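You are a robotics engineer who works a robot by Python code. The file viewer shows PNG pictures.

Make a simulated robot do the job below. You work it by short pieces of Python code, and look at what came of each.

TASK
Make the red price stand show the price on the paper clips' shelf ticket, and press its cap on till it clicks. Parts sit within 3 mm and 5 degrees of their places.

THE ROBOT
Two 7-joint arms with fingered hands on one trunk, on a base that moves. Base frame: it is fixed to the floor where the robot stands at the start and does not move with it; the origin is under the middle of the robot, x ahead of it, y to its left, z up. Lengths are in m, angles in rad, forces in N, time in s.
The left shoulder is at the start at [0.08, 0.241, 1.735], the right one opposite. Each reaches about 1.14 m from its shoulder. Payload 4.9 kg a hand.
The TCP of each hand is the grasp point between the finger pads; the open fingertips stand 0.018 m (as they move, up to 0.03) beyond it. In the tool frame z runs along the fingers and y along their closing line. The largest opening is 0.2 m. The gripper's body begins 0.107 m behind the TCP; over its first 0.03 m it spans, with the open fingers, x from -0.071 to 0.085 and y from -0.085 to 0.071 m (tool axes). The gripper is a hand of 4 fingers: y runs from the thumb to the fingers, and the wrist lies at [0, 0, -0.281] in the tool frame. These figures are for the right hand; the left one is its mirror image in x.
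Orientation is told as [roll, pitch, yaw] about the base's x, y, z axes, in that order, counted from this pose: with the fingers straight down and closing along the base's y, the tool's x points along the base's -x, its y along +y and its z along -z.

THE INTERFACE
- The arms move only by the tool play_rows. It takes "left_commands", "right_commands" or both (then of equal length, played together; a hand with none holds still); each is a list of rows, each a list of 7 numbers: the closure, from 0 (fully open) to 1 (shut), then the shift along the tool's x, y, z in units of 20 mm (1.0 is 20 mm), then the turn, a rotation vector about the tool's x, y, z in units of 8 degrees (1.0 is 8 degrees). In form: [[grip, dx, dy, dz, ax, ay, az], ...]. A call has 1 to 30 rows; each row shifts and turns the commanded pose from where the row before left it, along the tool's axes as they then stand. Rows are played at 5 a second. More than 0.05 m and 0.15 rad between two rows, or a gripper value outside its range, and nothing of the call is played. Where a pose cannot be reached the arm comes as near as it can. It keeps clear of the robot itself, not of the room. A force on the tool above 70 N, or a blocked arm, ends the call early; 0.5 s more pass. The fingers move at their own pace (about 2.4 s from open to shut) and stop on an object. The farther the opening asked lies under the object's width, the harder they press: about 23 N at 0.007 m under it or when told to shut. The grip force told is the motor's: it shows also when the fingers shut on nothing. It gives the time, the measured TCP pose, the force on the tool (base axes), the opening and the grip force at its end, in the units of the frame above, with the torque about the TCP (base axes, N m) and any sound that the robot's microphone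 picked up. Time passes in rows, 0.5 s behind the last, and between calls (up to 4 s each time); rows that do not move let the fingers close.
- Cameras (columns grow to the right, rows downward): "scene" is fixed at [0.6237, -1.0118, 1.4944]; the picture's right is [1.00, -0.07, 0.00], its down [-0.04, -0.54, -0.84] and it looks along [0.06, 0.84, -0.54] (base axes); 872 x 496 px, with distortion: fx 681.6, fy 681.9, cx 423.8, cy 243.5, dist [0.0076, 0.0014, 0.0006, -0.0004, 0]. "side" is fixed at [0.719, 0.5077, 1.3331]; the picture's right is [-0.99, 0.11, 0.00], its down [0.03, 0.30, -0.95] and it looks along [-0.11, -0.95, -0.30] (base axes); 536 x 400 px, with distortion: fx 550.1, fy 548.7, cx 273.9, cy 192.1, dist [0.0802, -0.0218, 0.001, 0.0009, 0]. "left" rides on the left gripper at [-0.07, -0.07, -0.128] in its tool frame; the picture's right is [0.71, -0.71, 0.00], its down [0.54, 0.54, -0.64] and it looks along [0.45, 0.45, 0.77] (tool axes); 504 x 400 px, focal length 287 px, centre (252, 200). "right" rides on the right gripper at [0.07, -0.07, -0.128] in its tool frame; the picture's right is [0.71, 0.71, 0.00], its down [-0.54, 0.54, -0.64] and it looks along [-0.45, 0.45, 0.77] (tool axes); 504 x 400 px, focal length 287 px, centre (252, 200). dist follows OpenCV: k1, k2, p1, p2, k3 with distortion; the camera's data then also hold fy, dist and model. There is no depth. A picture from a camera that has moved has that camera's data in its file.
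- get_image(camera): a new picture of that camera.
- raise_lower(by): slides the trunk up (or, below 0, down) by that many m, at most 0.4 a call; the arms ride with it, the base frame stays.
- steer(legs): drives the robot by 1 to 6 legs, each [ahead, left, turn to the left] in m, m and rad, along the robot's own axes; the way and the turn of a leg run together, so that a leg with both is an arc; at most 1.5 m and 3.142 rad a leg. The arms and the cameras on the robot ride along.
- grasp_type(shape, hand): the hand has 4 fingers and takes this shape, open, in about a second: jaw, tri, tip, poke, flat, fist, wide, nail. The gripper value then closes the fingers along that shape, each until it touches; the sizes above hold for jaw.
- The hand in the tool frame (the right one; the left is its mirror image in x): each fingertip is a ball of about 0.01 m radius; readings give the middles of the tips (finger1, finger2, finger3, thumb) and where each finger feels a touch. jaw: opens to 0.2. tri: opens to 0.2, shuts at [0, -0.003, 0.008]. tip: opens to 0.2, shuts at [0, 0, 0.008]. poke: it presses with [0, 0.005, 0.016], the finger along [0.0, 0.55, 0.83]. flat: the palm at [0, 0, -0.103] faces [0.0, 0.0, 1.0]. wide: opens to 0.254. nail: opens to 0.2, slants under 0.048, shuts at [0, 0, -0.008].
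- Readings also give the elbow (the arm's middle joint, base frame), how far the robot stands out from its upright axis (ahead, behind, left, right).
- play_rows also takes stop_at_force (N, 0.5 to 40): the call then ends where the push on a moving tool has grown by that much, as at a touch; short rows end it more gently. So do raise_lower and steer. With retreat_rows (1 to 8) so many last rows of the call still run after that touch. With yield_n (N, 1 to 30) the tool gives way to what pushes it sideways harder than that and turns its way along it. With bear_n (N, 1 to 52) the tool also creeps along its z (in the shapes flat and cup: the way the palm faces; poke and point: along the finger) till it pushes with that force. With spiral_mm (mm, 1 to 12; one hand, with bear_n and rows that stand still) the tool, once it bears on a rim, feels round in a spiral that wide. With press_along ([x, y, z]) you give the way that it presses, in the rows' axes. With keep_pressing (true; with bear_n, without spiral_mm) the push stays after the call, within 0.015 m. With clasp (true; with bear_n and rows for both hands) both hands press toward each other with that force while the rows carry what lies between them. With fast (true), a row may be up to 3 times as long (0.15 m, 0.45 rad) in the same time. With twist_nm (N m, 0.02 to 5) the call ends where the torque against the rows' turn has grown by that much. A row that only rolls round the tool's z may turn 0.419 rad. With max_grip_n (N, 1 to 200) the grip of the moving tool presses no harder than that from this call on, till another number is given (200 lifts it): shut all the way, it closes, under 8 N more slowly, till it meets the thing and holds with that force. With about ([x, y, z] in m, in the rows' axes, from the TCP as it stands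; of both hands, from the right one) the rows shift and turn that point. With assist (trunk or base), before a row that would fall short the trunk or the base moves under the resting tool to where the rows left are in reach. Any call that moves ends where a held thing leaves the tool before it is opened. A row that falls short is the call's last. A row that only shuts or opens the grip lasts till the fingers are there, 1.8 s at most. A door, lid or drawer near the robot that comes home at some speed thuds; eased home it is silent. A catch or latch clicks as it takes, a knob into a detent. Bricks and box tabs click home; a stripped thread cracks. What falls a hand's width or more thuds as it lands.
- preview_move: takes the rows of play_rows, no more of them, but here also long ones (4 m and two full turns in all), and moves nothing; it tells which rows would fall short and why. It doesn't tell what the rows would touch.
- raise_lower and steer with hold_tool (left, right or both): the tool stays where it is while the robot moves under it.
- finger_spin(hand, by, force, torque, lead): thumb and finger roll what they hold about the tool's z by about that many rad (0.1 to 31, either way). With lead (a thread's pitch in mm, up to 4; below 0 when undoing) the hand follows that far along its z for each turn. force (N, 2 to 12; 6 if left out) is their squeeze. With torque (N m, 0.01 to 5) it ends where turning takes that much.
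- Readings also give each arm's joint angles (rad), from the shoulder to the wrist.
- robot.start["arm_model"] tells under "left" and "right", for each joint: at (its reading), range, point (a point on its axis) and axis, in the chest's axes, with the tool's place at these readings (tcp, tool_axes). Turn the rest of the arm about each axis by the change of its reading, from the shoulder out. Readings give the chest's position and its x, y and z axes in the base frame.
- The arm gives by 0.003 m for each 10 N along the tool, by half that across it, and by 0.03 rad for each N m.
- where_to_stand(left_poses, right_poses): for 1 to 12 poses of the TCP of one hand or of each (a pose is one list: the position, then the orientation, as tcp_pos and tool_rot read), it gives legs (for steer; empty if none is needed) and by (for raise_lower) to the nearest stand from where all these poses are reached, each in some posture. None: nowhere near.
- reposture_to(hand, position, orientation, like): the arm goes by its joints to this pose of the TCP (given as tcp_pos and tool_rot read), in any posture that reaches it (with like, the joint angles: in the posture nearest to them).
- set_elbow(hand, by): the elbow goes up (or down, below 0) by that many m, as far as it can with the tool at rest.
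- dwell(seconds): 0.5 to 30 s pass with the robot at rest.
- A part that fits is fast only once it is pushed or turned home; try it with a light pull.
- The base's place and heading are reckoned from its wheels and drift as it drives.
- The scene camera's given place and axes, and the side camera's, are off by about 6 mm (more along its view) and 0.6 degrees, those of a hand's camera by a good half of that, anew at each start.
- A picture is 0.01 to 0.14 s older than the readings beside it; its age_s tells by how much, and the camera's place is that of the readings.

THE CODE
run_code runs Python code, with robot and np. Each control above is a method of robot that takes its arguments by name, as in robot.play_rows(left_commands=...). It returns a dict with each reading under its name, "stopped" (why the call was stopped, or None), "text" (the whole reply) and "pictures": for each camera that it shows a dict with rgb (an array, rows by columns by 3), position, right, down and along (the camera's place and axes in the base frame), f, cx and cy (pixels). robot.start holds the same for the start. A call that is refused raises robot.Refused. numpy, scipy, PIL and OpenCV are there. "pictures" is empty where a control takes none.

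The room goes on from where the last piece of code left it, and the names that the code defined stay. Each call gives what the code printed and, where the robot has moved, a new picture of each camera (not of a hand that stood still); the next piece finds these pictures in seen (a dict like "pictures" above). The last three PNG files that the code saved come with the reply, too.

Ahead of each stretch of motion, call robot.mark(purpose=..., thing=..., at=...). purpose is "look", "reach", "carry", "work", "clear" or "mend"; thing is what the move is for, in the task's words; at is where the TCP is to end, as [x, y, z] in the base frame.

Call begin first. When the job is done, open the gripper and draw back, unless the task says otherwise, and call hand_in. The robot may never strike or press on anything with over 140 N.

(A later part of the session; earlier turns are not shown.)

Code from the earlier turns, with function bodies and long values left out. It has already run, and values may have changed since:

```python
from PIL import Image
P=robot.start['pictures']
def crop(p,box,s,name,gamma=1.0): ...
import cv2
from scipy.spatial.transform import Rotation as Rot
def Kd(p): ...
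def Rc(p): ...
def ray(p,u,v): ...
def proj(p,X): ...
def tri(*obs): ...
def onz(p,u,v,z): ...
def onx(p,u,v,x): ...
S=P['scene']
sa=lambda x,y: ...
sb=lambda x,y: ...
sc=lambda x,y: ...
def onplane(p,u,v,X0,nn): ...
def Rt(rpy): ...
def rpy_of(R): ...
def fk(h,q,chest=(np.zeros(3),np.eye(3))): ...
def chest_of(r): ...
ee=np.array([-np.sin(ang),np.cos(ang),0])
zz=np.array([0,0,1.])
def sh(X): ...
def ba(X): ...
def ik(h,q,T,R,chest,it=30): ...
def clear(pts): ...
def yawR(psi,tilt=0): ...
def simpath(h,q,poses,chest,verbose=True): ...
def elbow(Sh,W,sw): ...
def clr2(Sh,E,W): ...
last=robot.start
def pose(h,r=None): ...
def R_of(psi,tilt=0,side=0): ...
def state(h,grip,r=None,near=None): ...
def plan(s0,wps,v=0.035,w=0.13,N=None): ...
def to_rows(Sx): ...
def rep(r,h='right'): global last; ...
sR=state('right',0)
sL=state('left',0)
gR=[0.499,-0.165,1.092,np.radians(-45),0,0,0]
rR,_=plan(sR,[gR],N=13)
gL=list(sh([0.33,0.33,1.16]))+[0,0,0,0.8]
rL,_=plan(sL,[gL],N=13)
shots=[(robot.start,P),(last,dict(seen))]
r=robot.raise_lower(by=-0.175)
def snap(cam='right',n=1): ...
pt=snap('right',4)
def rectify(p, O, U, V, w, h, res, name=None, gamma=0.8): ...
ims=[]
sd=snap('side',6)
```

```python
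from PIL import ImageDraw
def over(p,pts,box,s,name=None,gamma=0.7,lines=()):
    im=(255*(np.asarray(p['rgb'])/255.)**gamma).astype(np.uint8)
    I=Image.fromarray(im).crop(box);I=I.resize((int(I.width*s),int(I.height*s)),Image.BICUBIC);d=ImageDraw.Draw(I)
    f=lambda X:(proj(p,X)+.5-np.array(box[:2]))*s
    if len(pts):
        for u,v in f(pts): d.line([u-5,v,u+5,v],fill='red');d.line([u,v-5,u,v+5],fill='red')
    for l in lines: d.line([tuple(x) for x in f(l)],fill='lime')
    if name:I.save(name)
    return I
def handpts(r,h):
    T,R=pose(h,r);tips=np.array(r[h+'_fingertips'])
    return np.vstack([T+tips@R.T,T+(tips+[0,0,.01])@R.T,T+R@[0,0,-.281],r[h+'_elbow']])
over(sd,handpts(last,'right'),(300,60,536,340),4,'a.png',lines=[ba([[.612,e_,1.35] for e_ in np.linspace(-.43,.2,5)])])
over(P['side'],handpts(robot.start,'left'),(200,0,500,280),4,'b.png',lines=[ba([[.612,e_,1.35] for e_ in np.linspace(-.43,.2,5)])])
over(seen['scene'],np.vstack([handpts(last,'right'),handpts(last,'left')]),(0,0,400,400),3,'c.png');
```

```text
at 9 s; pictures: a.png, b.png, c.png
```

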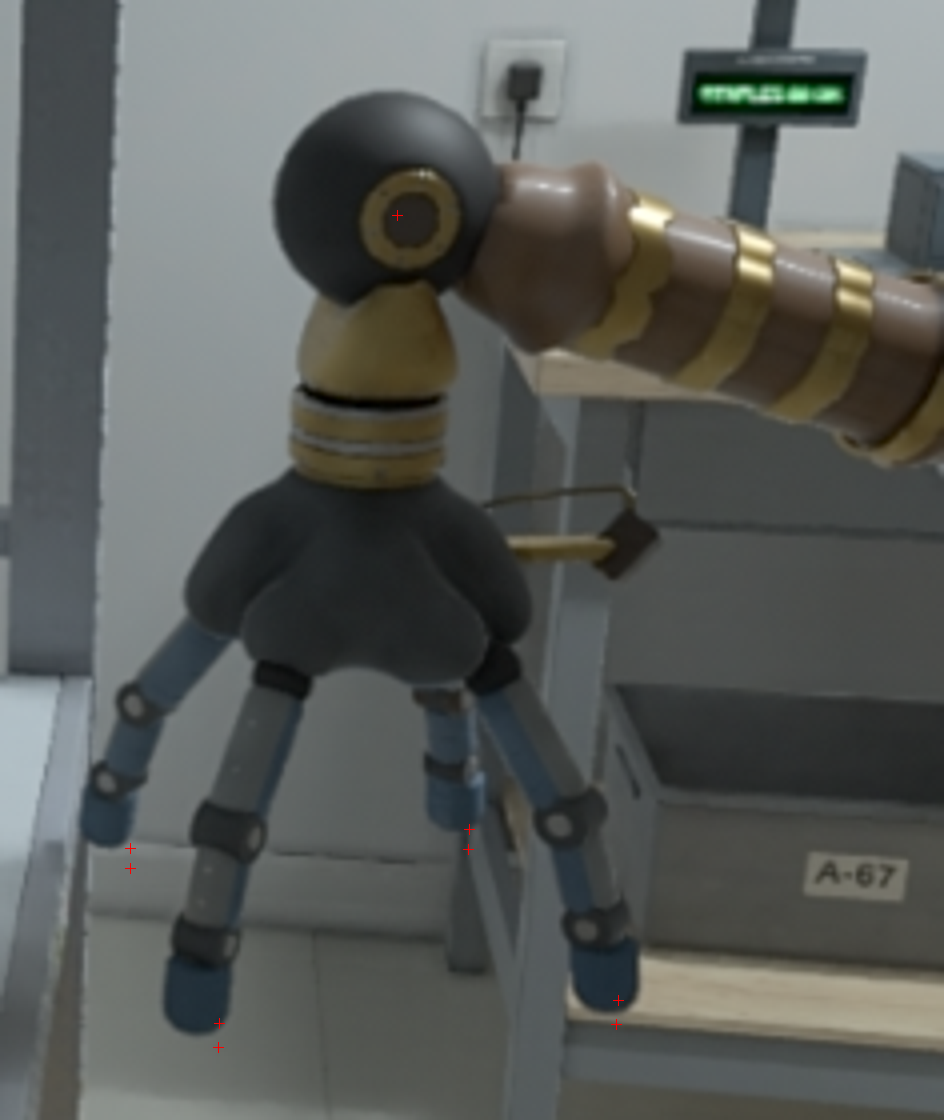

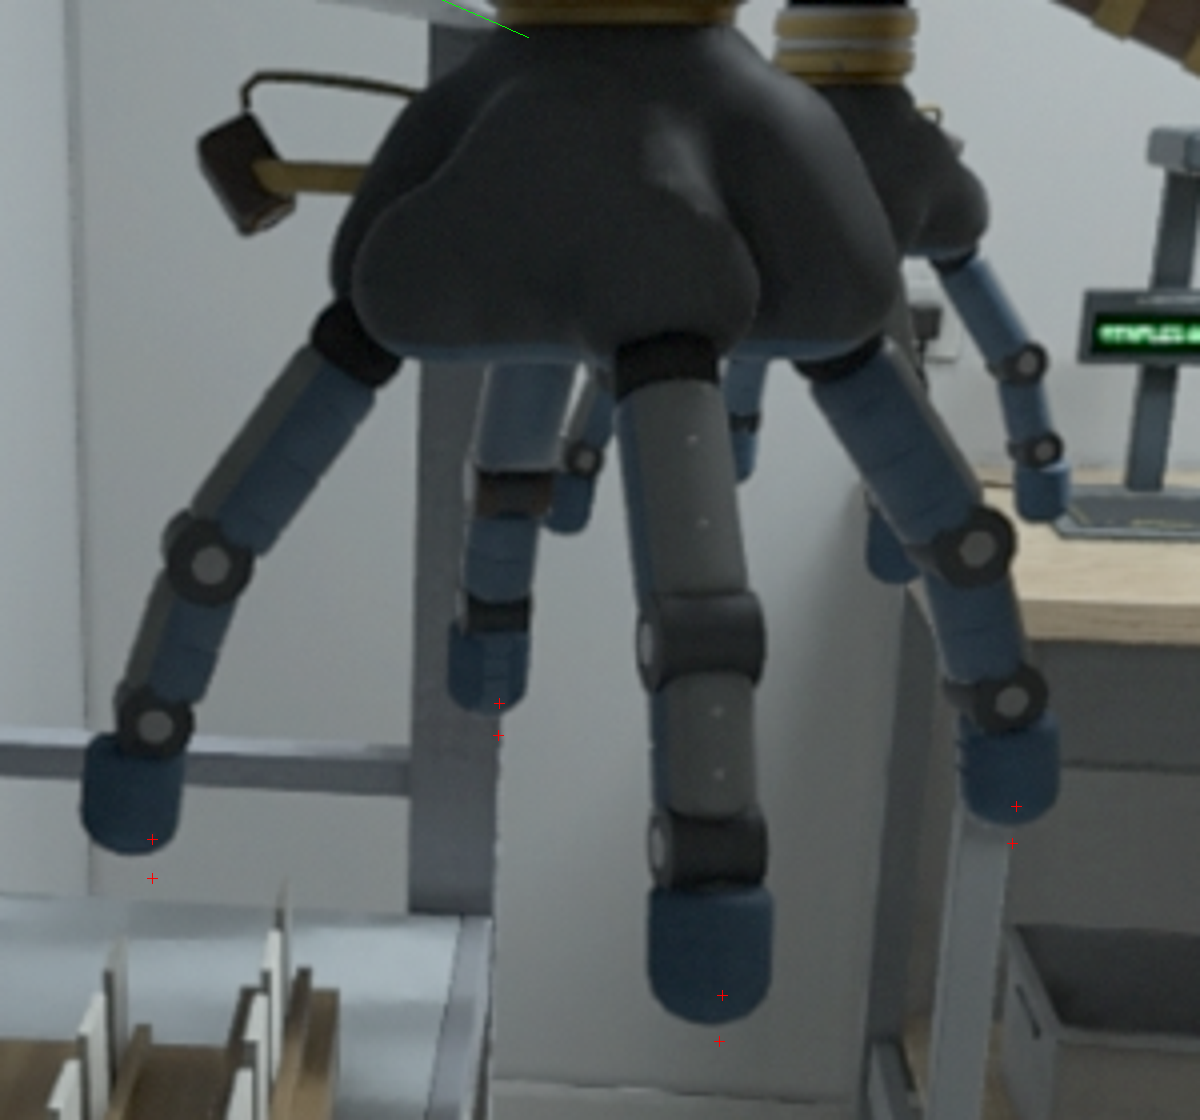

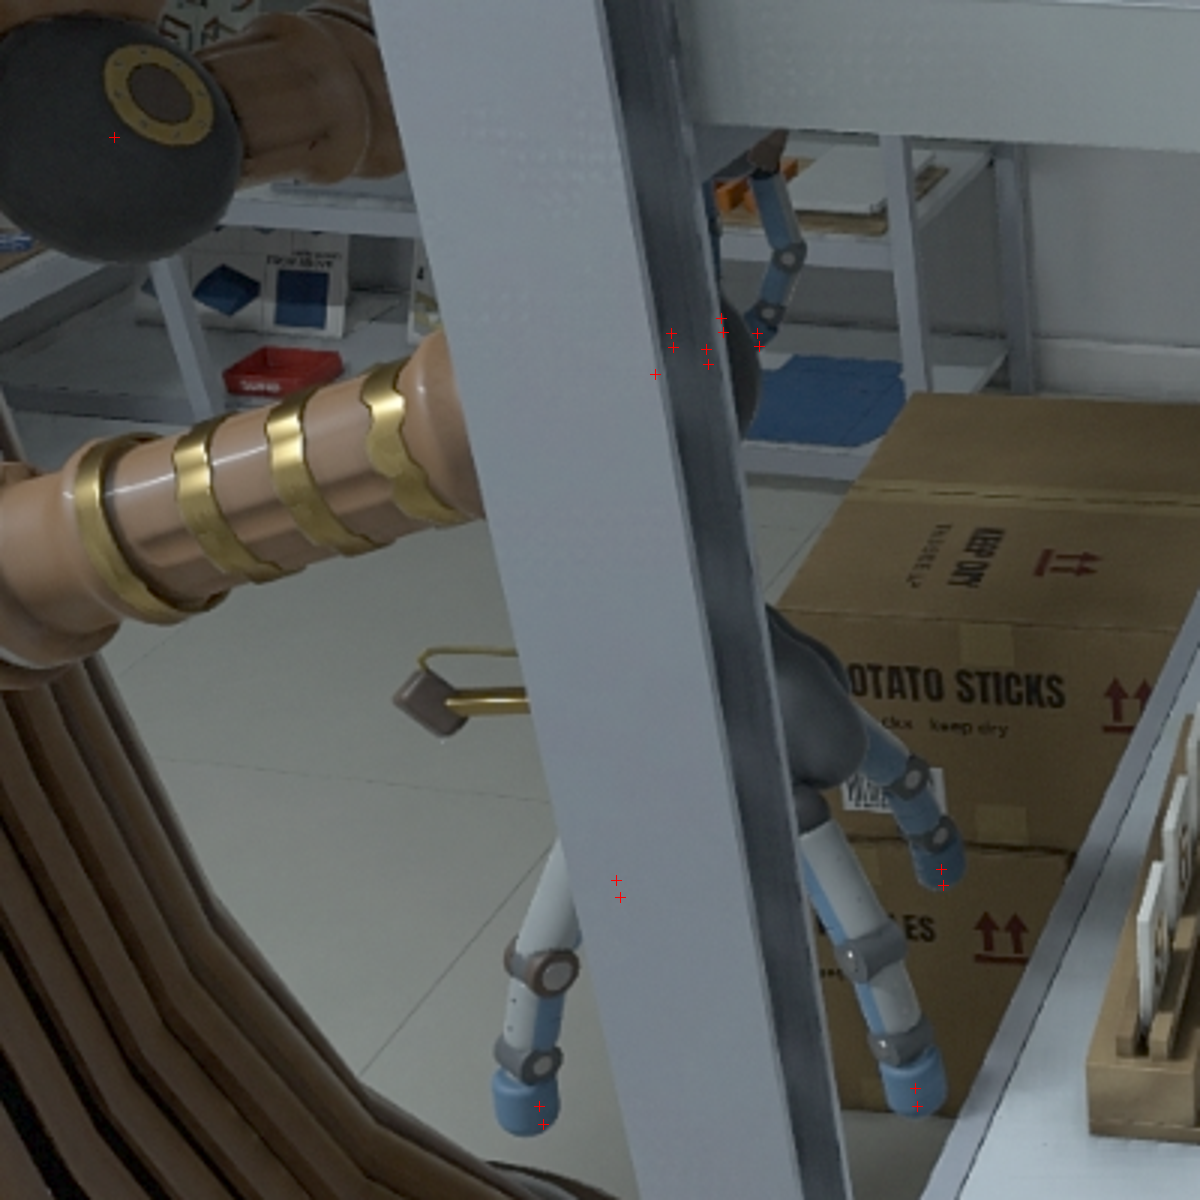

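```python
def clear(pts):
    out=[]
    for a,b in [(1,3),(3,5)]:
        s=sh(pts[a]+np.linspace(0,1,60)[:,None]*(pts[b]-pts[a]))
        def dbox(lo,hi): return np.linalg.norm(np.maximum(0,np.maximum(np.array(lo)-s,s-np.array(hi))),axis=1).min()
        out+= [min(dbox([.612,-.48,1.345],[.637,1.,1.41]),dbox([.612,-.48,1.368],[1.13,1.,1.41])),dbox([.612,-.49,0],[.67,-.42,1.6])]
    return np.round(out,3)
def sim(h,q,Sx,chest,name=''):
    mc=np.ones(4)*9;me=0
    for s in Sx[1:]:
        q,e_=ik(h,q,ba(s[:3]),R_of(*s[3:6]),chest);pts=fk(h,q,chest)[2];mc=np.minimum(mc,clear(pts));me=max(me,e_)
    print(f'{name:7s}',np.round(q,2),'err %.3f'%me,'elb',np.round(sh(pts[3]),2),'min clr',mc)
    return q
sim('left',robot.start['left_joint angles'],plan(sL,[gL],N=13)[1],chest_of(robot.start),'chkL')
sim('right',robot.start['right_joint angles'],plan(sR,[gR],N=13)[1],chest_of(robot.start),'chkR')
rad=np.radians
s0=state('right',0);ch=chest_of(last)
ent=[0.56,-0.07,1.035,rad(79),rad(30),0,0]
rR,Sx=plan(s0,[[0.49,-0.15,0.97,rad(-20),rad(4),0,0],ent]);q=sim('right',last['right_joint angles'],Sx,ch,'entry');print(len(rR))
s0L=state('left',0.8);lk=[0.26,0.52,1.02,rad(-149),rad(15),0,0]
rL,SxL=plan(s0L,[lk]);sim('left',last['left_joint angles'],SxL,ch,'look');print(len(rL))
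for d in [np.array([.2,-.056,0]),np.array([.2,-.02,0]),np.array([.23,-.056,0])]:
    print(d)
    ch2=(ch[0]+ba(d),ch[1]);s=np.array(ent);s[:3]+=d;qq=q
    for nm,g in [('view',[.83,-.13,1.025,rad(79),0,0,0]),('B',[.745,-.13,.965,rad(79),0,0,0]),('mid',[.85,-.2,1.02,rad(0),0,0,0]),('slot1',[1.022,-.155,1.0,rad(-104),0,0,0]),('mid',[.85,-.2,1.02,rad(0),0,0,0]),('A',[.672,-.2,1.0,rad(79),0,0,0]),('mid',[.85,-.2,1.02,rad(0),0,0,0]),('slot3',[1.022,-.263,1.0,rad(-104),0,0,0])]:
        qq=sim('right',qq,plan(s,[g])[1],ch2,nm);s=np.array(g)
```

```text
chkL    [-1.82  0.54  2.47  2.38 -0.35 -1.92  0.72] err 0.000 elb [0.04 0.05 1.33] min clr [0.439 0.724 0.06  0.569]
chkR    [-0.27 -0.19  0.33  2.06  0.07 -1.88 -0.82] err 0.000 elb [ 0.1  -0.25  1.29] min clr [0.499 0.524 0.113 0.158]
entry   [-0.46 -0.24  0.2   2.31 -0.2  -1.61 -2.73] err 0.000 elb [ 0.09 -0.26  1.12] min clr [0.488 0.52  0.17  0.28 ]
20
look    [-1.68  0.28  2.55  2.33  0.09 -1.99 -1.88] err 0.000 elb [0.05 0.17 1.12] min clr [0.469 0.616 0.383 0.616]
23
[ 0.2   -0.056  0.   ]
view    [-0.26  0.15  0.25  1.91 -0.04 -1.94 -2.95] err 0.043 elb [ 0.43 -0.23  1.12] min clr [0.224 0.263 0.06  0.23 ]
B       [-1.78  0.1   1.76  1.99 -0.11 -1.94 -2.97] err 0.041 elb [ 0.36 -0.22  1.11] min clr [0.228 0.268 0.093 0.232]
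mid     [-0.92  0.66  1.46  1.86 -0.69 -1.87 -2.32] err 0.013 elb [ 0.48 -0.03  1.21] min clr [0.172 0.315 0.067 0.256]
slot1   [-0.56  1.08  1.53  1.23 -1.1  -1.44 -0.45] err 0.000 elb [ 0.64 -0.01  1.35] min clr [0.    0.293 0.    0.277]
mid     [-0.92  0.68  1.48  1.86 -0.71 -1.85 -2.33] err 0.000 elb [ 0.48 -0.02  1.22] min clr [0.    0.294 0.    0.276]
A       [-1.74  0.14  1.82  2.03 -0.18 -1.97 -2.97] err 0.099 elb [ 0.35 -0.21  1.12] min clr [0.173 0.315 0.068 0.229]
mid     [-0.93  0.75  1.53  1.86 -0.77 -1.81 -2.39] err 0.092 elb [ 0.49 -0.    1.23] min clr [0.158 0.315 0.067 0.229]
slot3   [-0.43  1.1   1.59  1.27 -1.13 -1.42 -0.64] err 0.000 elb [ 0.67 -0.05  1.36] min clr [0.    0.276 0.007 0.28 ]
[ 0.2  -0.02  0.  ]
view    [ 0.85  0.23 -0.92  1.9   0.21 -1.94 -2.8 ] err 0.040 elb [ 0.46 -0.28  1.13] min clr [0.207 0.209 0.06  0.188]
B       [ 0.49 -0.06 -0.47  2.03 -0.03 -1.94 -2.98] err 0.039 elb [ 0.35 -0.22  1.11] min clr [0.216 0.225 0.093 0.198]
mid     [ 1.15  0.47 -1.24  1.87  0.49 -1.99 -1.3 ] err 0.049 elb [ 0.5  -0.38  1.17] min clr [0.172 0.12  0.067 0.088]
slot1   [ 0.52  0.67 -0.66  1.25  0.4  -1.79  0.37] err 0.000 elb [ 0.63 -0.29  1.23] min clr [0.062 0.095 0.068 0.088]
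mid     [ 1.15  0.47 -1.25  1.87  0.49 -1.98 -1.3 ] err 0.000 elb [ 0.5  -0.38  1.17] min clr [0.065 0.096 0.067 0.088]
A       [ 1.7   0.72 -2.06  2.27  0.65 -1.82 -2.28] err 0.000 elb [ 0.4  -0.51  1.21] min clr [0.174 0.122 0.068 0.089]
mid     [ 1.16  0.48 -1.26  1.87  0.5  -1.98 -1.29] err 0.000 elb [ 0.5  -0.38  1.17] min clr [0.171 0.117 0.067 0.085]
slot3   [ 0.68  0.66 -0.67  1.27  0.4  -1.79  0.22] err 0.000 elb [ 0.62 -0.34  1.23] min clr [0.073 0.076 0.068 0.075]
[ 0.23  -0.056  0.   ]
view    [-0.55  0.09  0.53  1.99 -0.05 -1.95 -2.94] err 0.044 elb [ 0.43 -0.23  1.12] min clr [0.212 0.26  0.064 0.226]
B       [-1.63 -0.36  1.26  2.06  0.37 -1.93 -2.43] err 0.042 elb [ 0.45 -0.4   1.14] min clr [0.199 0.163 0.094 0.127]
mid     [-1.82 -0.42  1.69  2.01  0.46 -1.98 -1.23] err 0.022 elb [ 0.49 -0.41  1.15] min clr [0.172 0.121 0.069 0.067]
slot1   [-1.82 -0.52  1.64  1.84  0.5  -1.53  0.53] err 0.136 elb [ 0.51 -0.45  1.17] min clr [0.156 0.102 0.07  0.022]
mid     [-1.82 -0.7   1.49  1.99  0.73 -1.79 -0.98] err 0.133 elb [ 0.54 -0.5   1.22] min clr [0.123 0.074 0.072 0.   ]
A       [-1.74 -1.02  0.98  2.32  0.79 -1.58 -1.87] err 0.018 elb [ 0.55 -0.59  1.31] min clr [0.108 0.064 0.051 0.   ]
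mid     [-1.84 -0.68  1.53  1.98  0.71 -1.83 -1.  ] err 0.015 elb [ 0.54 -0.49  1.21] min clr [0.111 0.065 0.052 0.   ]
slot3   [-1.84 -0.85  1.51  1.82  0.73 -1.62  0.73] err 0.106 elb [ 0.57 -0.54  1.26] min clr [0.086 0.064 0.071 0.   ]
at 9 s; pictures: none, as the robot has not moved
```

```python
qL=np.array(last['left_joint angles']);ch=chest_of(last)
def jpath(q0,q1,ch,h='left'):
    Ts=[];ex=[]
    for s in np.linspace(0,1,21):
        T,R,pts,_=fk(h,q0+s*(q1-q0),ch);Ts.append(sh(T));ex.append([np.degrees(np.arccos(-R[2,2])),sh(pts[5])[0],sh(pts[5])[2]])
    Ts=np.array(Ts);ex=np.array(ex);d=np.linalg.norm(Ts-np.linspace(Ts[0],Ts[-1],21),axis=1).max()
    return 'dev %.2f maxn %.2f z %.2f-%.2f tilt %.0f wrist n %.2f z %.2f'%(d,Ts[:,0].max(),Ts[:,2].min(),Ts[:,2].max(),*ex.max(0))
for g in [[0.36,0.48,1.02,rad(-149),rad(10),0],[0.38,0.45,1.05,rad(-149),rad(0),0],[0.42,0.47,1.03,rad(-149),rad(10),0]]:
    for seed in [[0.6,0.3,-0.5,2.2,0.2,-1.9,-1.5],[1.2,0.5,-1.2,2.2,0.5,-1.9,-1.2],[1.6,0.7,-1.8,2.2,0.7,-1.7,-1.0]]:
        q,e_=ik('left',seed,ba(g[:3]),R_of(*g[3:]),ch,100)
        print(g[:3],q.round(2),'%.3f'%e_,sh(fk('left',q,ch)[2][3]).round(2),jpath(qL,q,ch))
for cz in [1.22,1.30]:
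  ch2=(np.r_[ba([0.2,-0.21,0])[:2],cz],Rot.from_euler('z',rad(-30)).as_matrix())
  s=np.array([.72,.05,1.035,rad(-230),rad(25),0,0])
  qq,e_=ik('left',[1.3,1.3,-1.5,2.2,1.3,-1.5,-1.5],ba(s[:3]),R_of(*s[3:6]),ch2,100);print(cz,qq,e_,sh(fk('left',qq,ch2)[2][1]))
  pk=rad(-280.5)
  for nm,g in [('view',[.83,-.05,1.025,pk,0,0,0]),('B',[.745,-.0,.965,pk,0,0,0]),('mid',[.85,-.2,1.02,rad(-190),0,0,0]),('slot1',[1.022,-.155,1.0,rad(-104),0,0,0]),('mid',[.85,-.2,1.02,rad(-190),0,0,0]),('A',[.672,-.2,1.0,pk,0,0,0]),('mid',[.85,-.2,1.02,rad(-190),0,0,0]),('slot3',[1.022,-.263,1.0,rad(-104),0,0,0]),('A',[.672,0,1.0,pk,0,0,0])]:
        qq=sim('left',qq,plan(s,[g])[1],ch2,nm);s=np.array(g)
```

```text
[0.36, 0.48, 1.02] [-0.18 -0.11  0.55  2.22  0.17 -1.98 -1.31] 0.000 [0.   0.27 1.11] dev 0.23 maxn 0.42 z 0.99-1.14 tilt 28 wrist n 0.32 z 1.39
[0.36, 0.48, 1.02] [-0.19 -0.11  0.56  2.22  0.17 -1.98 -1.31] 0.000 [0.   0.27 1.11] dev 0.23 maxn 0.42 z 0.99-1.14 tilt 28 wrist n 0.32 z 1.39
[0.36, 0.48, 1.02] [ 1.81  0.79 -1.94  2.22  0.71 -1.63 -0.57] 0.000 [-0.09  0.54  1.23] dev 0.71 maxn 0.63 z 0.99-1.63 tilt 80 wrist n 0.40 z 1.68
[0.38, 0.45, 1.05] [ 0.97 -0.18 -0.66  2.25 -0.13 -1.9  -1.41] 0.071 [0.02 0.2  1.11] dev 0.36 maxn 0.38 z 0.99-1.22 tilt 38 wrist n 0.33 z 1.45
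code13:6: RuntimeWarning: invalid value encountered in arccos
  T,R,pts,_=fk(h,q0+s*(q1-q0),ch);Ts.append(sh(T));ex.append([np.degrees(np.arccos(-R[2,2])),sh(pts[5])[0],sh(pts[5])[2]])
[0.38, 0.45, 1.05] [ 1.56  0.64 -1.7   2.18  0.7  -1.98 -0.54] 0.000 [-0.01  0.52  1.2 ] dev 0.60 maxn 0.62 z 0.99-1.52 tilt nan wrist n 0.42 z 1.64
[0.38, 0.45, 1.05] [ 1.55  0.71 -1.73  2.18  0.75 -1.92 -0.48] 0.000 [-0.01  0.54  1.22] dev 0.63 maxn 0.63 z 0.99-1.55 tilt nan wrist n 0.43 z 1.66
[0.42, 0.47, 1.03] [-1.42 -0.18  1.61  2.14  0.27 -1.97 -1.08] 0.000 [0.02 0.34 1.12] dev 0.09 maxn 0.43 z 0.99-1.05 tilt 18 wrist n 0.37 z 1.32
[0.42, 0.47, 1.03] [ 1.72  0.27 -1.59  2.14  0.36 -1.94 -0.97] 0.000 [0.01 0.38 1.13] dev 0.49 maxn 0.52 z 0.99-1.38 tilt 52 wrist n 0.38 z 1.55
[0.42, 0.47, 1.03] [ 1.66  0.58 -1.73  2.14  0.6  -1.78 -0.67] 0.000 [-0.02  0.49  1.18] dev 0.60 maxn 0.62 z 0.99-1.51 tilt 66 wrist n 0.42 z 1.63
1.22 [ 1.3664  1.3342 -1.1063  2.2     1.5546 -1.9765 -1.1753] 0.13833814861932686 [0.3384 0.0037 1.22  ]
view    [ 1.09  1.39 -1.24  2.1   1.58 -1.95 -1.83] err 0.134 elb [0.67 0.3  1.15] min clr [0.178 0.504 0.03  0.403]
B       [ 1.32  1.27 -1.34  2.35  1.51 -1.95 -1.81] err 0.000 elb [0.59 0.35 1.1 ] min clr [0.181 0.504 0.066 0.404]
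mid     [ 0.76  1.39 -1.25  1.94  1.52 -1.94 -0.08] err 0.000 elb [0.75 0.17 1.15] min clr [0.166 0.496 0.067 0.284]
slot1   [ 0.68  1.4  -1.22  1.43  1.34 -1.89  0.96] err 0.000 elb [0.76 0.14 1.16] min clr [0.162 0.488 0.068 0.287]
mid     [ 0.76  1.4  -1.25  1.94  1.52 -1.94 -0.08] err 0.000 elb [0.75 0.18 1.16] min clr [0.163 0.489 0.067 0.284]
A       [ 0.78  1.33 -1.27  2.39  1.62 -1.95 -1.22] err 0.000 elb [0.74 0.18 1.13] min clr [0.166 0.497 0.068 0.22 ]
mid     [ 0.76  1.4  -1.25  1.94  1.52 -1.93 -0.08] err 0.000 elb [0.75 0.18 1.16] min clr [0.165 0.497 0.067 0.22 ]
slot3   [ 0.48  1.43 -1.23  1.3   1.34 -1.86  1.03] err 0.000 elb [0.78 0.06 1.17] min clr [0.153 0.454 0.068 0.286]
A       [ 1.35  1.29 -1.24  2.53  1.68 -1.99 -1.64] err 0.000 elb [0.58 0.37 1.11] min clr [0.153 0.456 0.073 0.337]
1.3 [ 1.4002  1.1217 -1.2309  2.2     1.3154 -1.9795 -1.2907] 0.14699817067094098 [0.3384 0.0037 1.3   ]
view    [ 1.12  1.25 -1.34  2.12  1.4  -1.93 -1.88] err 0.142 elb [0.65 0.3  1.17] min clr [0.149 0.504 0.051 0.403]
B       [ 1.37  1.14 -1.5   2.35  1.3  -1.92 -1.89] err 0.000 elb [0.56 0.35 1.12] min clr [0.152 0.504 0.066 0.404]
mid     [ 0.76  1.19 -1.26  1.95  1.3  -1.99 -0.14] err 0.000 elb [0.73 0.16 1.14] min clr [0.144 0.496 0.067 0.284]
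slot1   [ 0.65  1.18 -1.1   1.44  1.08 -1.95  0.88] err 0.000 elb [0.74 0.12 1.15] min clr [0.139 0.483 0.068 0.287]
mid     [ 0.76  1.19 -1.26  1.95  1.3  -1.99 -0.14] err 0.000 elb [0.73 0.16 1.14] min clr [0.14  0.484 0.067 0.284]
A       [ 0.83  1.2  -1.44  2.4   1.4  -1.93 -1.29] err 0.000 elb [0.72 0.19 1.14] min clr [0.144 0.496 0.068 0.22 ]
mid     [ 0.76  1.19 -1.26  1.95  1.3  -1.99 -0.14] err 0.000 elb [0.73 0.16 1.14] min clr [0.143 0.496 0.067 0.22 ]
slot3   [ 0.45  1.22 -1.09  1.31  1.08 -1.91  0.97] err 0.000 elb [0.76 0.04 1.16] min clr [0.126 0.446 0.068 0.286]
A       [ 1.43  1.19 -1.47  2.54  1.43 -1.94 -1.73] err 0.000 elb [0.54 0.37 1.14] min clr [0.127 0.448 0.073 0.337]
at 9 s; pictures: none, as the robot has not moved
```

```python
s0L=state('left',0.8);s0R=state('right',0)
lk=[0.46,0.45,1.0,rad(-149),rad(10),0,0]
rL,SxL=plan(s0L,[lk],w=0.14);n_=len(rL);print(n_)
park=list(sh([0.31,-0.43,0.98]))+[rad(-30),0,0,0.8]
rR,SxR=plan(s0R,[park],N=12);rR+= [[0.8,0,0,0,0,0,0]]*(n_-12)
sim('left',last['left_joint angles'],SxL,chest_of(last));sim('right',last['right_joint angles'],SxR,chest_of(last))
t=robot.preview_move(left_commands=rL,right_commands=rR)['text'];print(t)
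if t.startswith('every row'):
    robot.mark(purpose="look",thing="paper clips' shelf ticket",at=list(map(float,ba(lk[:3]))))
    r=robot.play_rows(left_commands=rL,right_commands=rR);rep(r,'right');rep(r,'left')
    pt2=snap('left',4)
    rectify(pt2,ba([0.612,0.75,0.95]),-ee,-zz,0.6,0.15,0.0004,'a.png');
```

```text
21
        [-1.77 -0.11  1.92  2.03  0.18 -1.9  -1.1 ] err 0.000 elb [0.05 0.32 1.12] min clr [0.469 0.616 0.212 0.616]
        [-0.06 -0.37  0.57  2.31  0.22 -1.99 -1.44] err 0.000 elb [ 0.02 -0.27  1.13] min clr [0.489 0.52  0.186 0.219]
every row is in reach
left fingertips at the last pose, as now bent (base frame): [[0.533, 0.307, 0.988], [0.573, 0.297, 0.996], [0.583, 0.337, 0.996], [0.543, 0.348, 0.988]]
right fingertips at the last pose, as now bent (base frame): [[0.217, -0.375, 0.97], [0.366, -0.335, 0.971], [0.406, -0.484, 0.972], [0.257, -0.524, 0.971]]
t 14.0 stopped None | nez [ 0.4085 -0.3392  0.9779] yaw/tilt/side [-30.2   0.4  -0.1] F [0.5, 0.2, 0.5] M [-0.01, -0.03, -0.03] w 0.0409 gf 0.0
   q [0.082, -0.358, 0.469, 2.32, 0.175, -1.983, -1.496] elb [ 0.02  -0.252  1.128] sh [ 0.136 -0.212  1.56 ] clr [0.499 0.519 0.225 0.225]
    left joints allow a turn about the tool's z of : [1.745, -5.934]
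    right joints allow a turn about the tool's z of : [4.887, -2.443]
t 14.0 stopped None | nez [0.4598 0.4489 1.0001] yaw/tilt/side [-149.2    9.8    0. ] F [1.3, 0.4, -0.7] M [-0.01, 0.01, -0.01] w 0.1982 gf 0.1
   q [-1.07, 0.14, 1.374, 2.039, -0.047, -1.92, -1.365] elb [0.095 0.229 1.119] sh [0.017 0.255 1.56 ] clr [0.548 0.831 0.214 0.829]
    left joints allow a turn about the tool's z of : [1.745, -5.934]
    right joints allow a turn about the tool's z of : [4.887, -2.443]
at 14 s; pictures: scene, right, left, side, a.png
```

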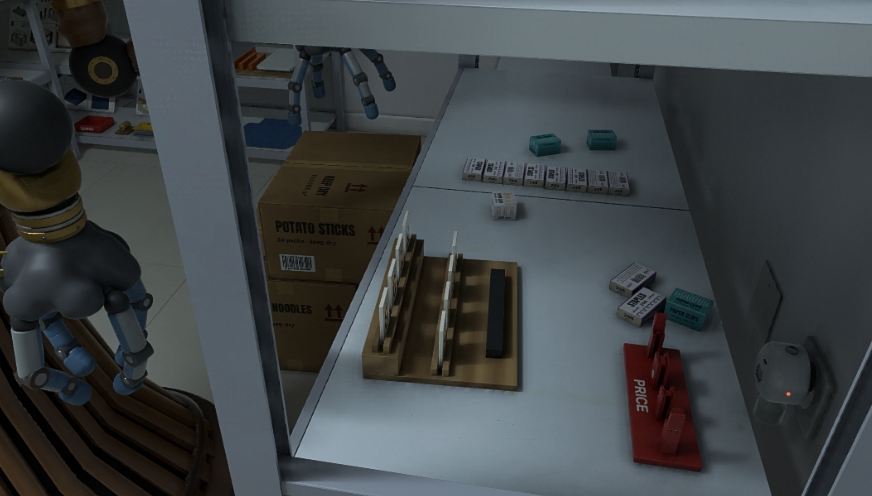

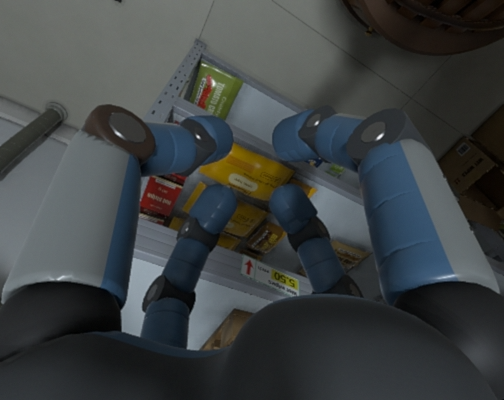

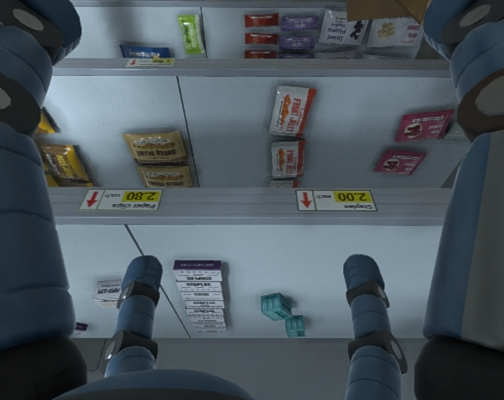

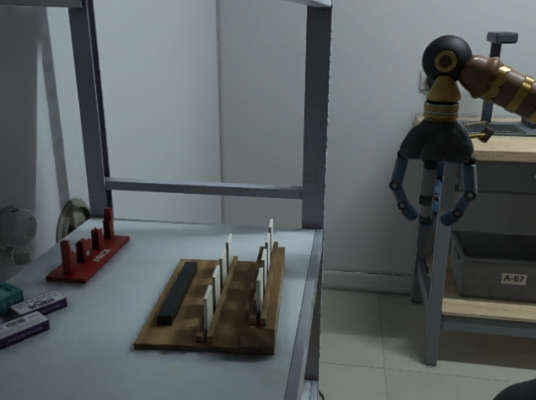

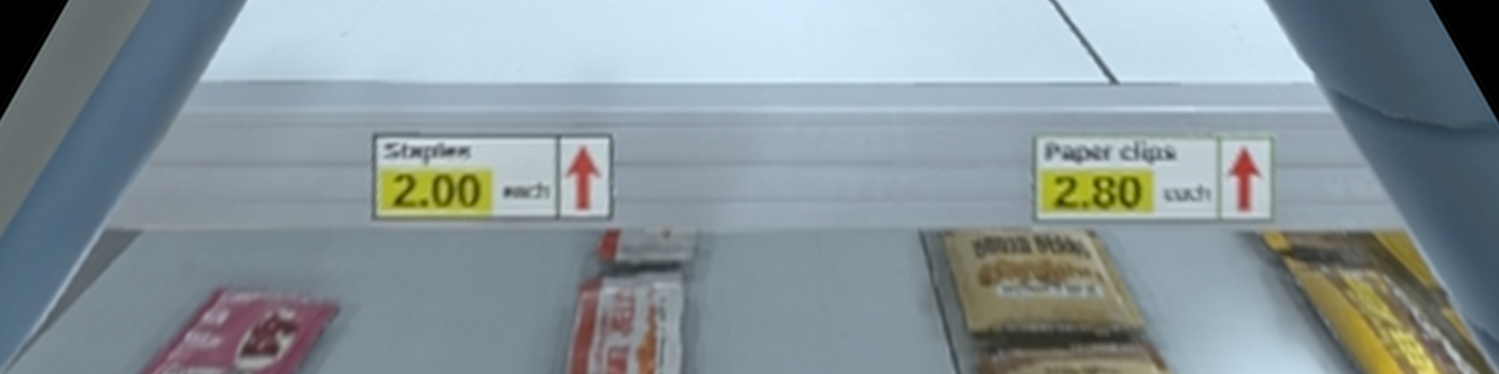

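```python
shots.append((last,dict(seen)))
pt2=snap('left',10)
rectify(pt2,ba([0.612,0.345,0.90]),-ee,-zz,0.11,0.045,0.0001,'a.png',1.0)
pr=snap('right',3);crop(pr,(0,0,504,400),2.5,'b.png',0.6)
print(sh(onz(pr,57,112,0)),sh(onz(pr,200,42,0)))
```

```text
[ 1.1267 -0.8493  0.    ] [ 0.6097 -0.4408  0.    ]
at 14 s; pictures: a.png, b.png
```

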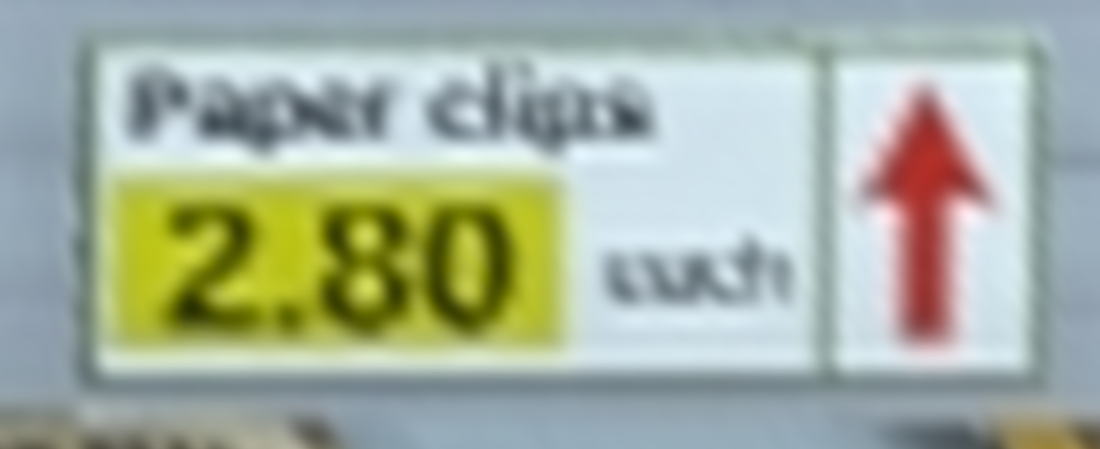

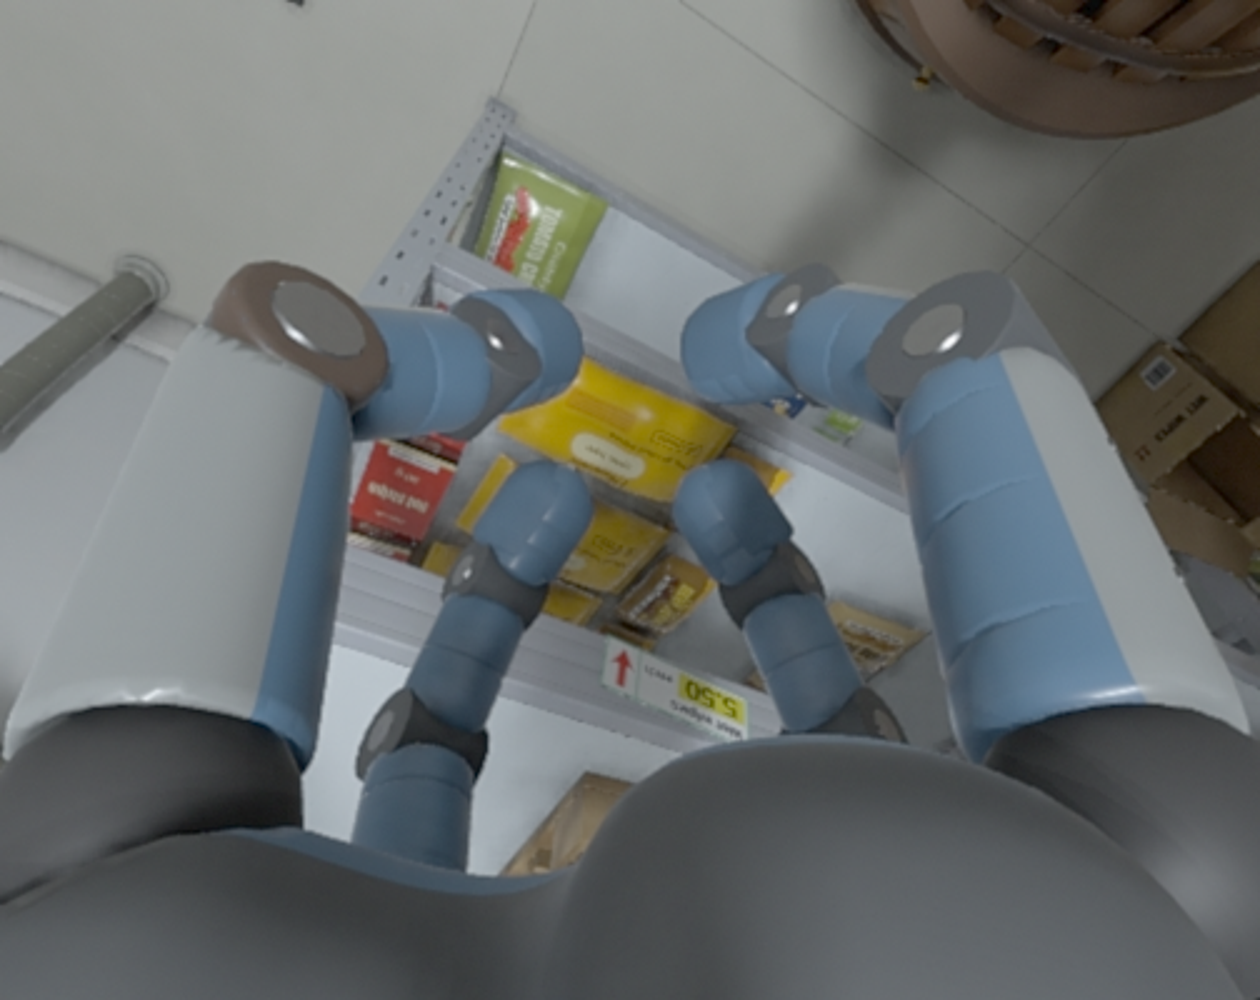

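```python
robot.mark(purpose="reach",thing="digit tiles",at=list(map(float,ba([0.81,0.0,1.015]))))
r=robot.grasp_type(shape='tip',hand='left');rep(r,'left');print(r['left_fingertips'])
qL=np.array(last['left_joint angles']);ch=chest_of(last)
for g in [[0.45,0.45,1.015,rad(-235),rad(10),0]]:
    for seed in [[0.8,0.2,-0.7,2.0,0.2,-1.9,-2.5],[1.2,0.4,-1.1,2.0,0.4,-1.9,-2.5],[1.4,0.5,-1.4,2.0,0.5,-1.8,-2.3]]:
        q,e_=ik('left',seed,ba(g[:3]),R_of(*g[3:]),ch,100)
        print(g[:3],q.round(2),'%.3f'%e_,sh(fk('left',q,ch)[2][3]).round(2),jpath(qL,q,ch))
```

```text
t 14.9 stopped None | nez [0.46   0.449  0.9998] yaw/tilt/side [-149.2    9.8    0. ] F [0.4, -0.5, -0.2] M [-0.04, 0.0, 0.04] w 0.1991 gf 0.0
   q [-1.068, 0.14, 1.374, 2.039, -0.049, -1.92, -1.365] elb [0.096 0.23  1.119] sh [0.017 0.255 1.56 ] clr [0.548 0.831 0.214 0.829]
[[-0.1419, 0.0001, -0.0101], [0.0004, 0.1102, 0.0081], [0.1435, 0.0006, -0.0105], [0.0005, -0.1086, 0.0076]]
[0.45, 0.45, 1.015] [ 0.9   0.04 -0.7   2.08  0.11 -1.95 -2.69] 0.000 [0.06 0.29 1.11] dev 0.04 maxn 0.48 z 1.00-1.03 tilt 13 wrist n 0.42 z 1.31
[0.45, 0.45, 1.015] [ 1.42  0.09 -1.25  2.08  0.17 -1.94 -2.62] 0.000 [0.05 0.31 1.12] dev 0.06 maxn 0.49 z 1.00-1.05 tilt 15 wrist n 0.42 z 1.32
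[0.45, 0.45, 1.015] [ 1.59  0.37 -1.61  2.08  0.42 -1.86 -2.32] 0.000 [0.02 0.42 1.14] dev 0.18 maxn 0.58 z 1.00-1.13 tilt 25 wrist n 0.46 z 1.39
at 15 s; pictures: scene, side
```

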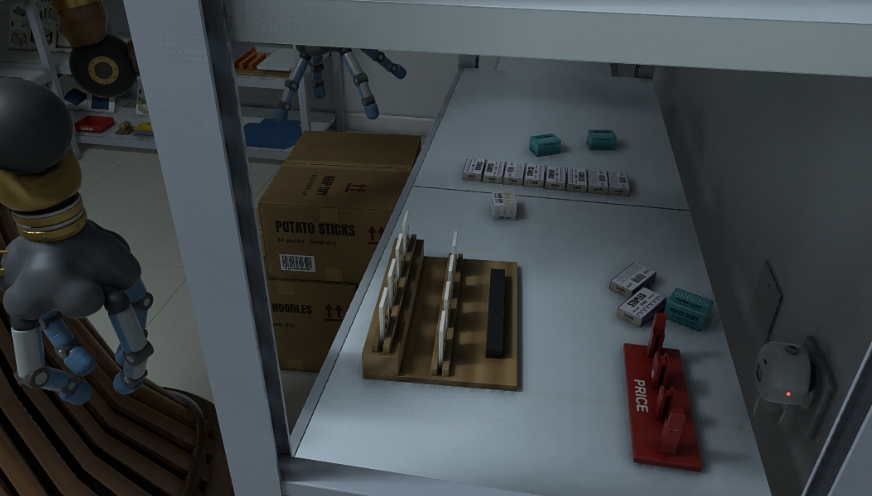

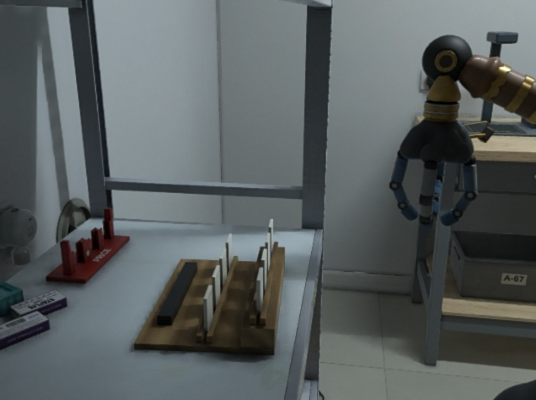

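```python
g=[0.45,0.45,1.015,rad(-235),rad(10),0]
q,e_=ik('left',[1.25,0.3,-1.25,2.05,0.3,-1.9,-2.45],ba(g[:3]),R_of(*g[3:]),ch,100)
print(q.round(2),e_,sh(fk('left',q,ch)[2][3]).round(3),jpath(qL,q,ch))
q,e_=ik('left',[1.45,0.36,-1.45,2.08,0.36,-1.88,-2.4],ba(g[:3]),R_of(*g[3:]),ch,100)
print(q.round(2),e_,sh(fk('left',q,ch)[2][3]).round(3),jpath(qL,q,ch))
try:
    r=robot.reposture_to(hand='left',position=list(map(float,ba(g[:3]))),orientation=list(map(float,rpy_of(R_of(*g[3:])))),like=list(map(float,q)));rep(r,'left')
except robot.Refused as ex: print('refused',ex)
```

```text
[ 1.48  0.12 -1.33  2.08  0.19 -1.94 -2.59] 1.35667305395559e-05 [0.047 0.322 1.117] dev 0.07 maxn 0.50 z 1.00-1.06 tilt 15 wrist n 0.43 z 1.33
[ 1.59  0.27 -1.54  2.08  0.34 -1.89 -2.42] 2.1930575603711123e-06 [0.026 0.382 1.13 ] dev 0.14 maxn 0.55 z 1.00-1.10 tilt 21 wrist n 0.45 z 1.36
t 24.3 stopped None | nez [0.4512 0.4508 1.0153] yaw/tilt/side [125.2  10.   -0.1] F [0.9, -0.9, 0.5] M [-0.01, 0.05, 0.0] w 0.1979 gf 0.1
   q [1.607, 0.295, -1.571, 2.086, 0.36, -1.887, -2.393] elb [0.022 0.388 1.134] sh [0.016 0.254 1.56 ] clr [0.595 0.9   0.221 0.897]
at 24 s; pictures: scene, left, side
```

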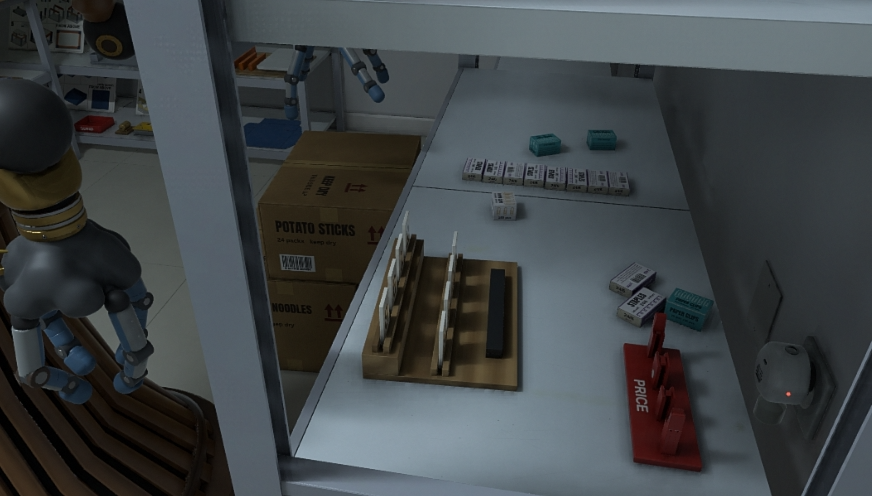

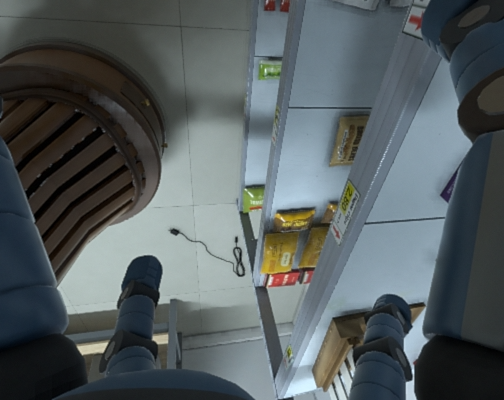

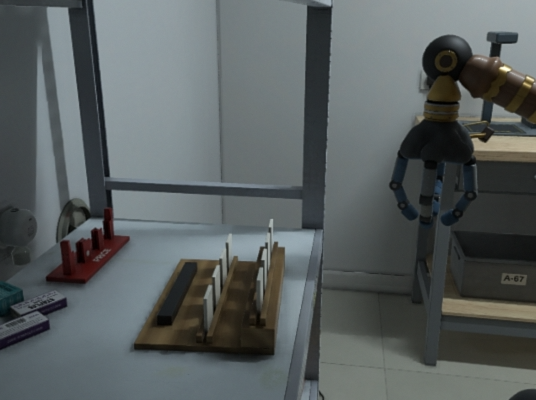

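```python
shots.append((last,dict(seen)))
pl=seen['left']
for u,v in [(170,231),(190,241),(203,243),(215,256),(236,238),(244,272),(238,204),(243,212)]: print((u,v),sh(onz(pl,u,v,0.003)))
for u,v in [(167,150),(150,95),(100,55),(150,208)]: print('base',sh(onz(pl,u,v,0.1)),np.linalg.norm(onz(pl,u,v,0.1)[:2]))
print(last['stands out'],last['robot x, y, heading'])
crop(pl,(100,130,330,330),5,'a.png',0.7)
```

```text
(170, 231) [ 0.2545 -0.6243  0.003 ]
(190, 241) [ 0.356  -0.7179  0.003 ]
(203, 243) [ 0.4289 -0.744   0.003 ]
(215, 256) [ 0.498  -0.8731  0.003 ]
(236, 238) [ 0.6227 -0.7231  0.003 ]
(244, 272) [ 0.6913 -1.0696  0.003 ]
(238, 204) [ 0.6225 -0.4556  0.003 ]
(243, 212) [ 0.6529 -0.5161  0.003 ]
base [ 0.305  -0.0612  0.1   ] 0.31105640767598564
base [0.272  0.1586 0.1   ] 0.31481978974066427
base [0.1407 0.2822 0.1   ] 0.31529073510443045
base [ 0.1962 -0.3638  0.1   ] 0.41333449069913636
[0.653, 0.3, 0.462, 0.507] [-0.0008, -0.0003, 0.0]
at 24 s; pictures: a.png
```

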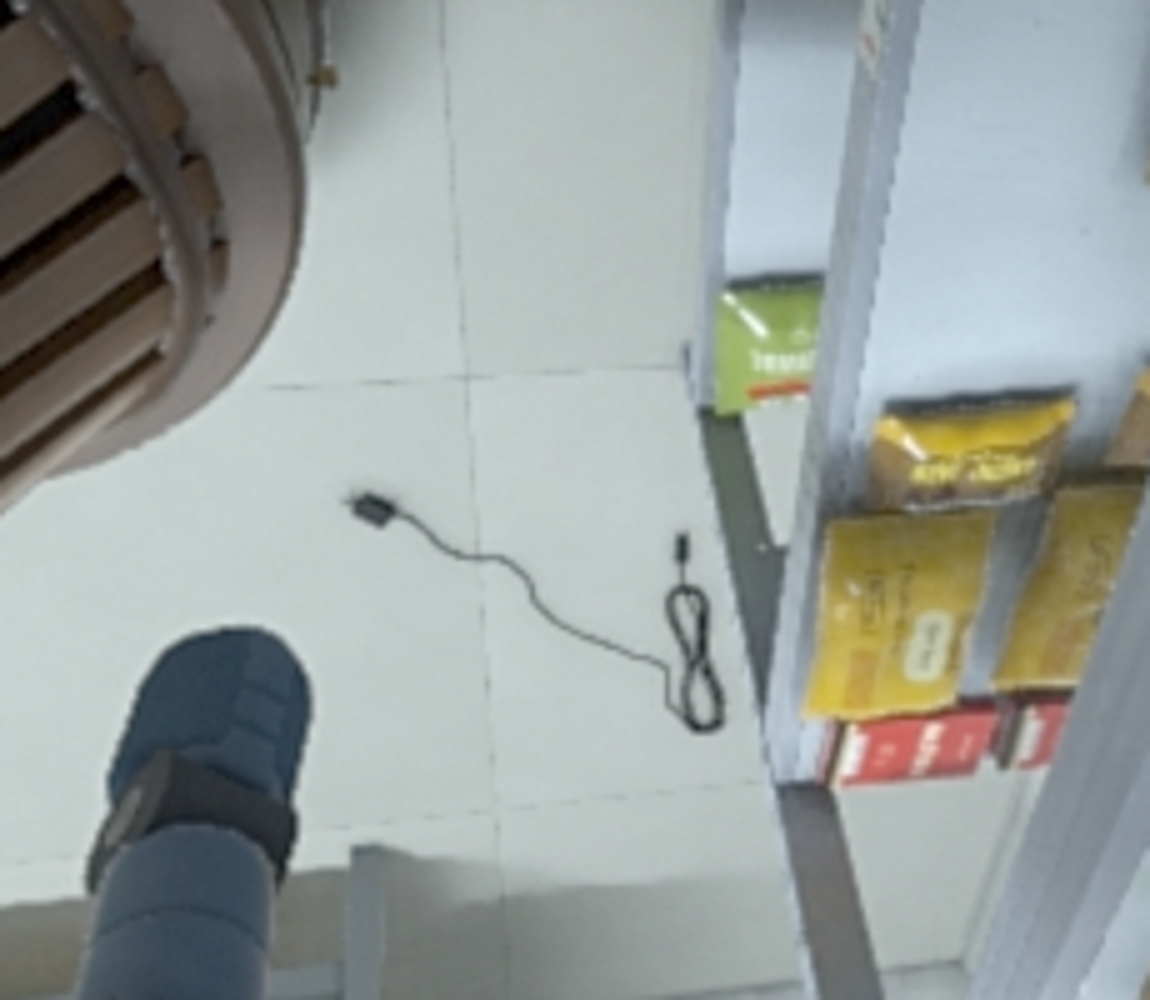

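```python
r=robot.raise_lower(by=-0.31,hold_tool='left');rep(r,'right');rep(r,'left');print(r['stands out'],r['chest position'],r['chest axes'])
```

```text
t 29.6 stopped None | nez [ 0.4073 -0.3393  0.6712] yaw/tilt/side [-30.2   0.4  -0.2] F [0.0, 0.7, 0.2] M [-0.01, 0.02, -0.02] w 0.0409 gf 0.0
   q [0.086, -0.354, 0.466, 2.325, 0.173, -1.988, -1.497] elb [ 0.02  -0.252  0.816] sh [ 0.135 -0.211  1.25 ] clr [0.486 0.521 0.445 0.226]
t 29.6 stopped None | nez [0.4513 0.4511 1.0157] yaw/tilt/side [125.2  10.2  -0.1] F [0.3, -0.2, 0.0] M [-0.01, -0.02, -0.02] w 0.1979 gf 0.0
   q [1.18, 1.129, -1.176, 2.293, 1.332, -2.011, -1.602] elb [0.115 0.657 1.073] sh [0.016 0.256 1.249] clr [0.57  0.901 0.222 0.899]
[0.653, 0.3, 0.7, 0.508] [0.0032, 0.0011, 1.2491] [[1.0, 0.0, -0.0023], [0.0, 1.0, -0.0008], [0.0023, 0.0008, 1.0]]
at 30 s; pictures: scene, right, side
```

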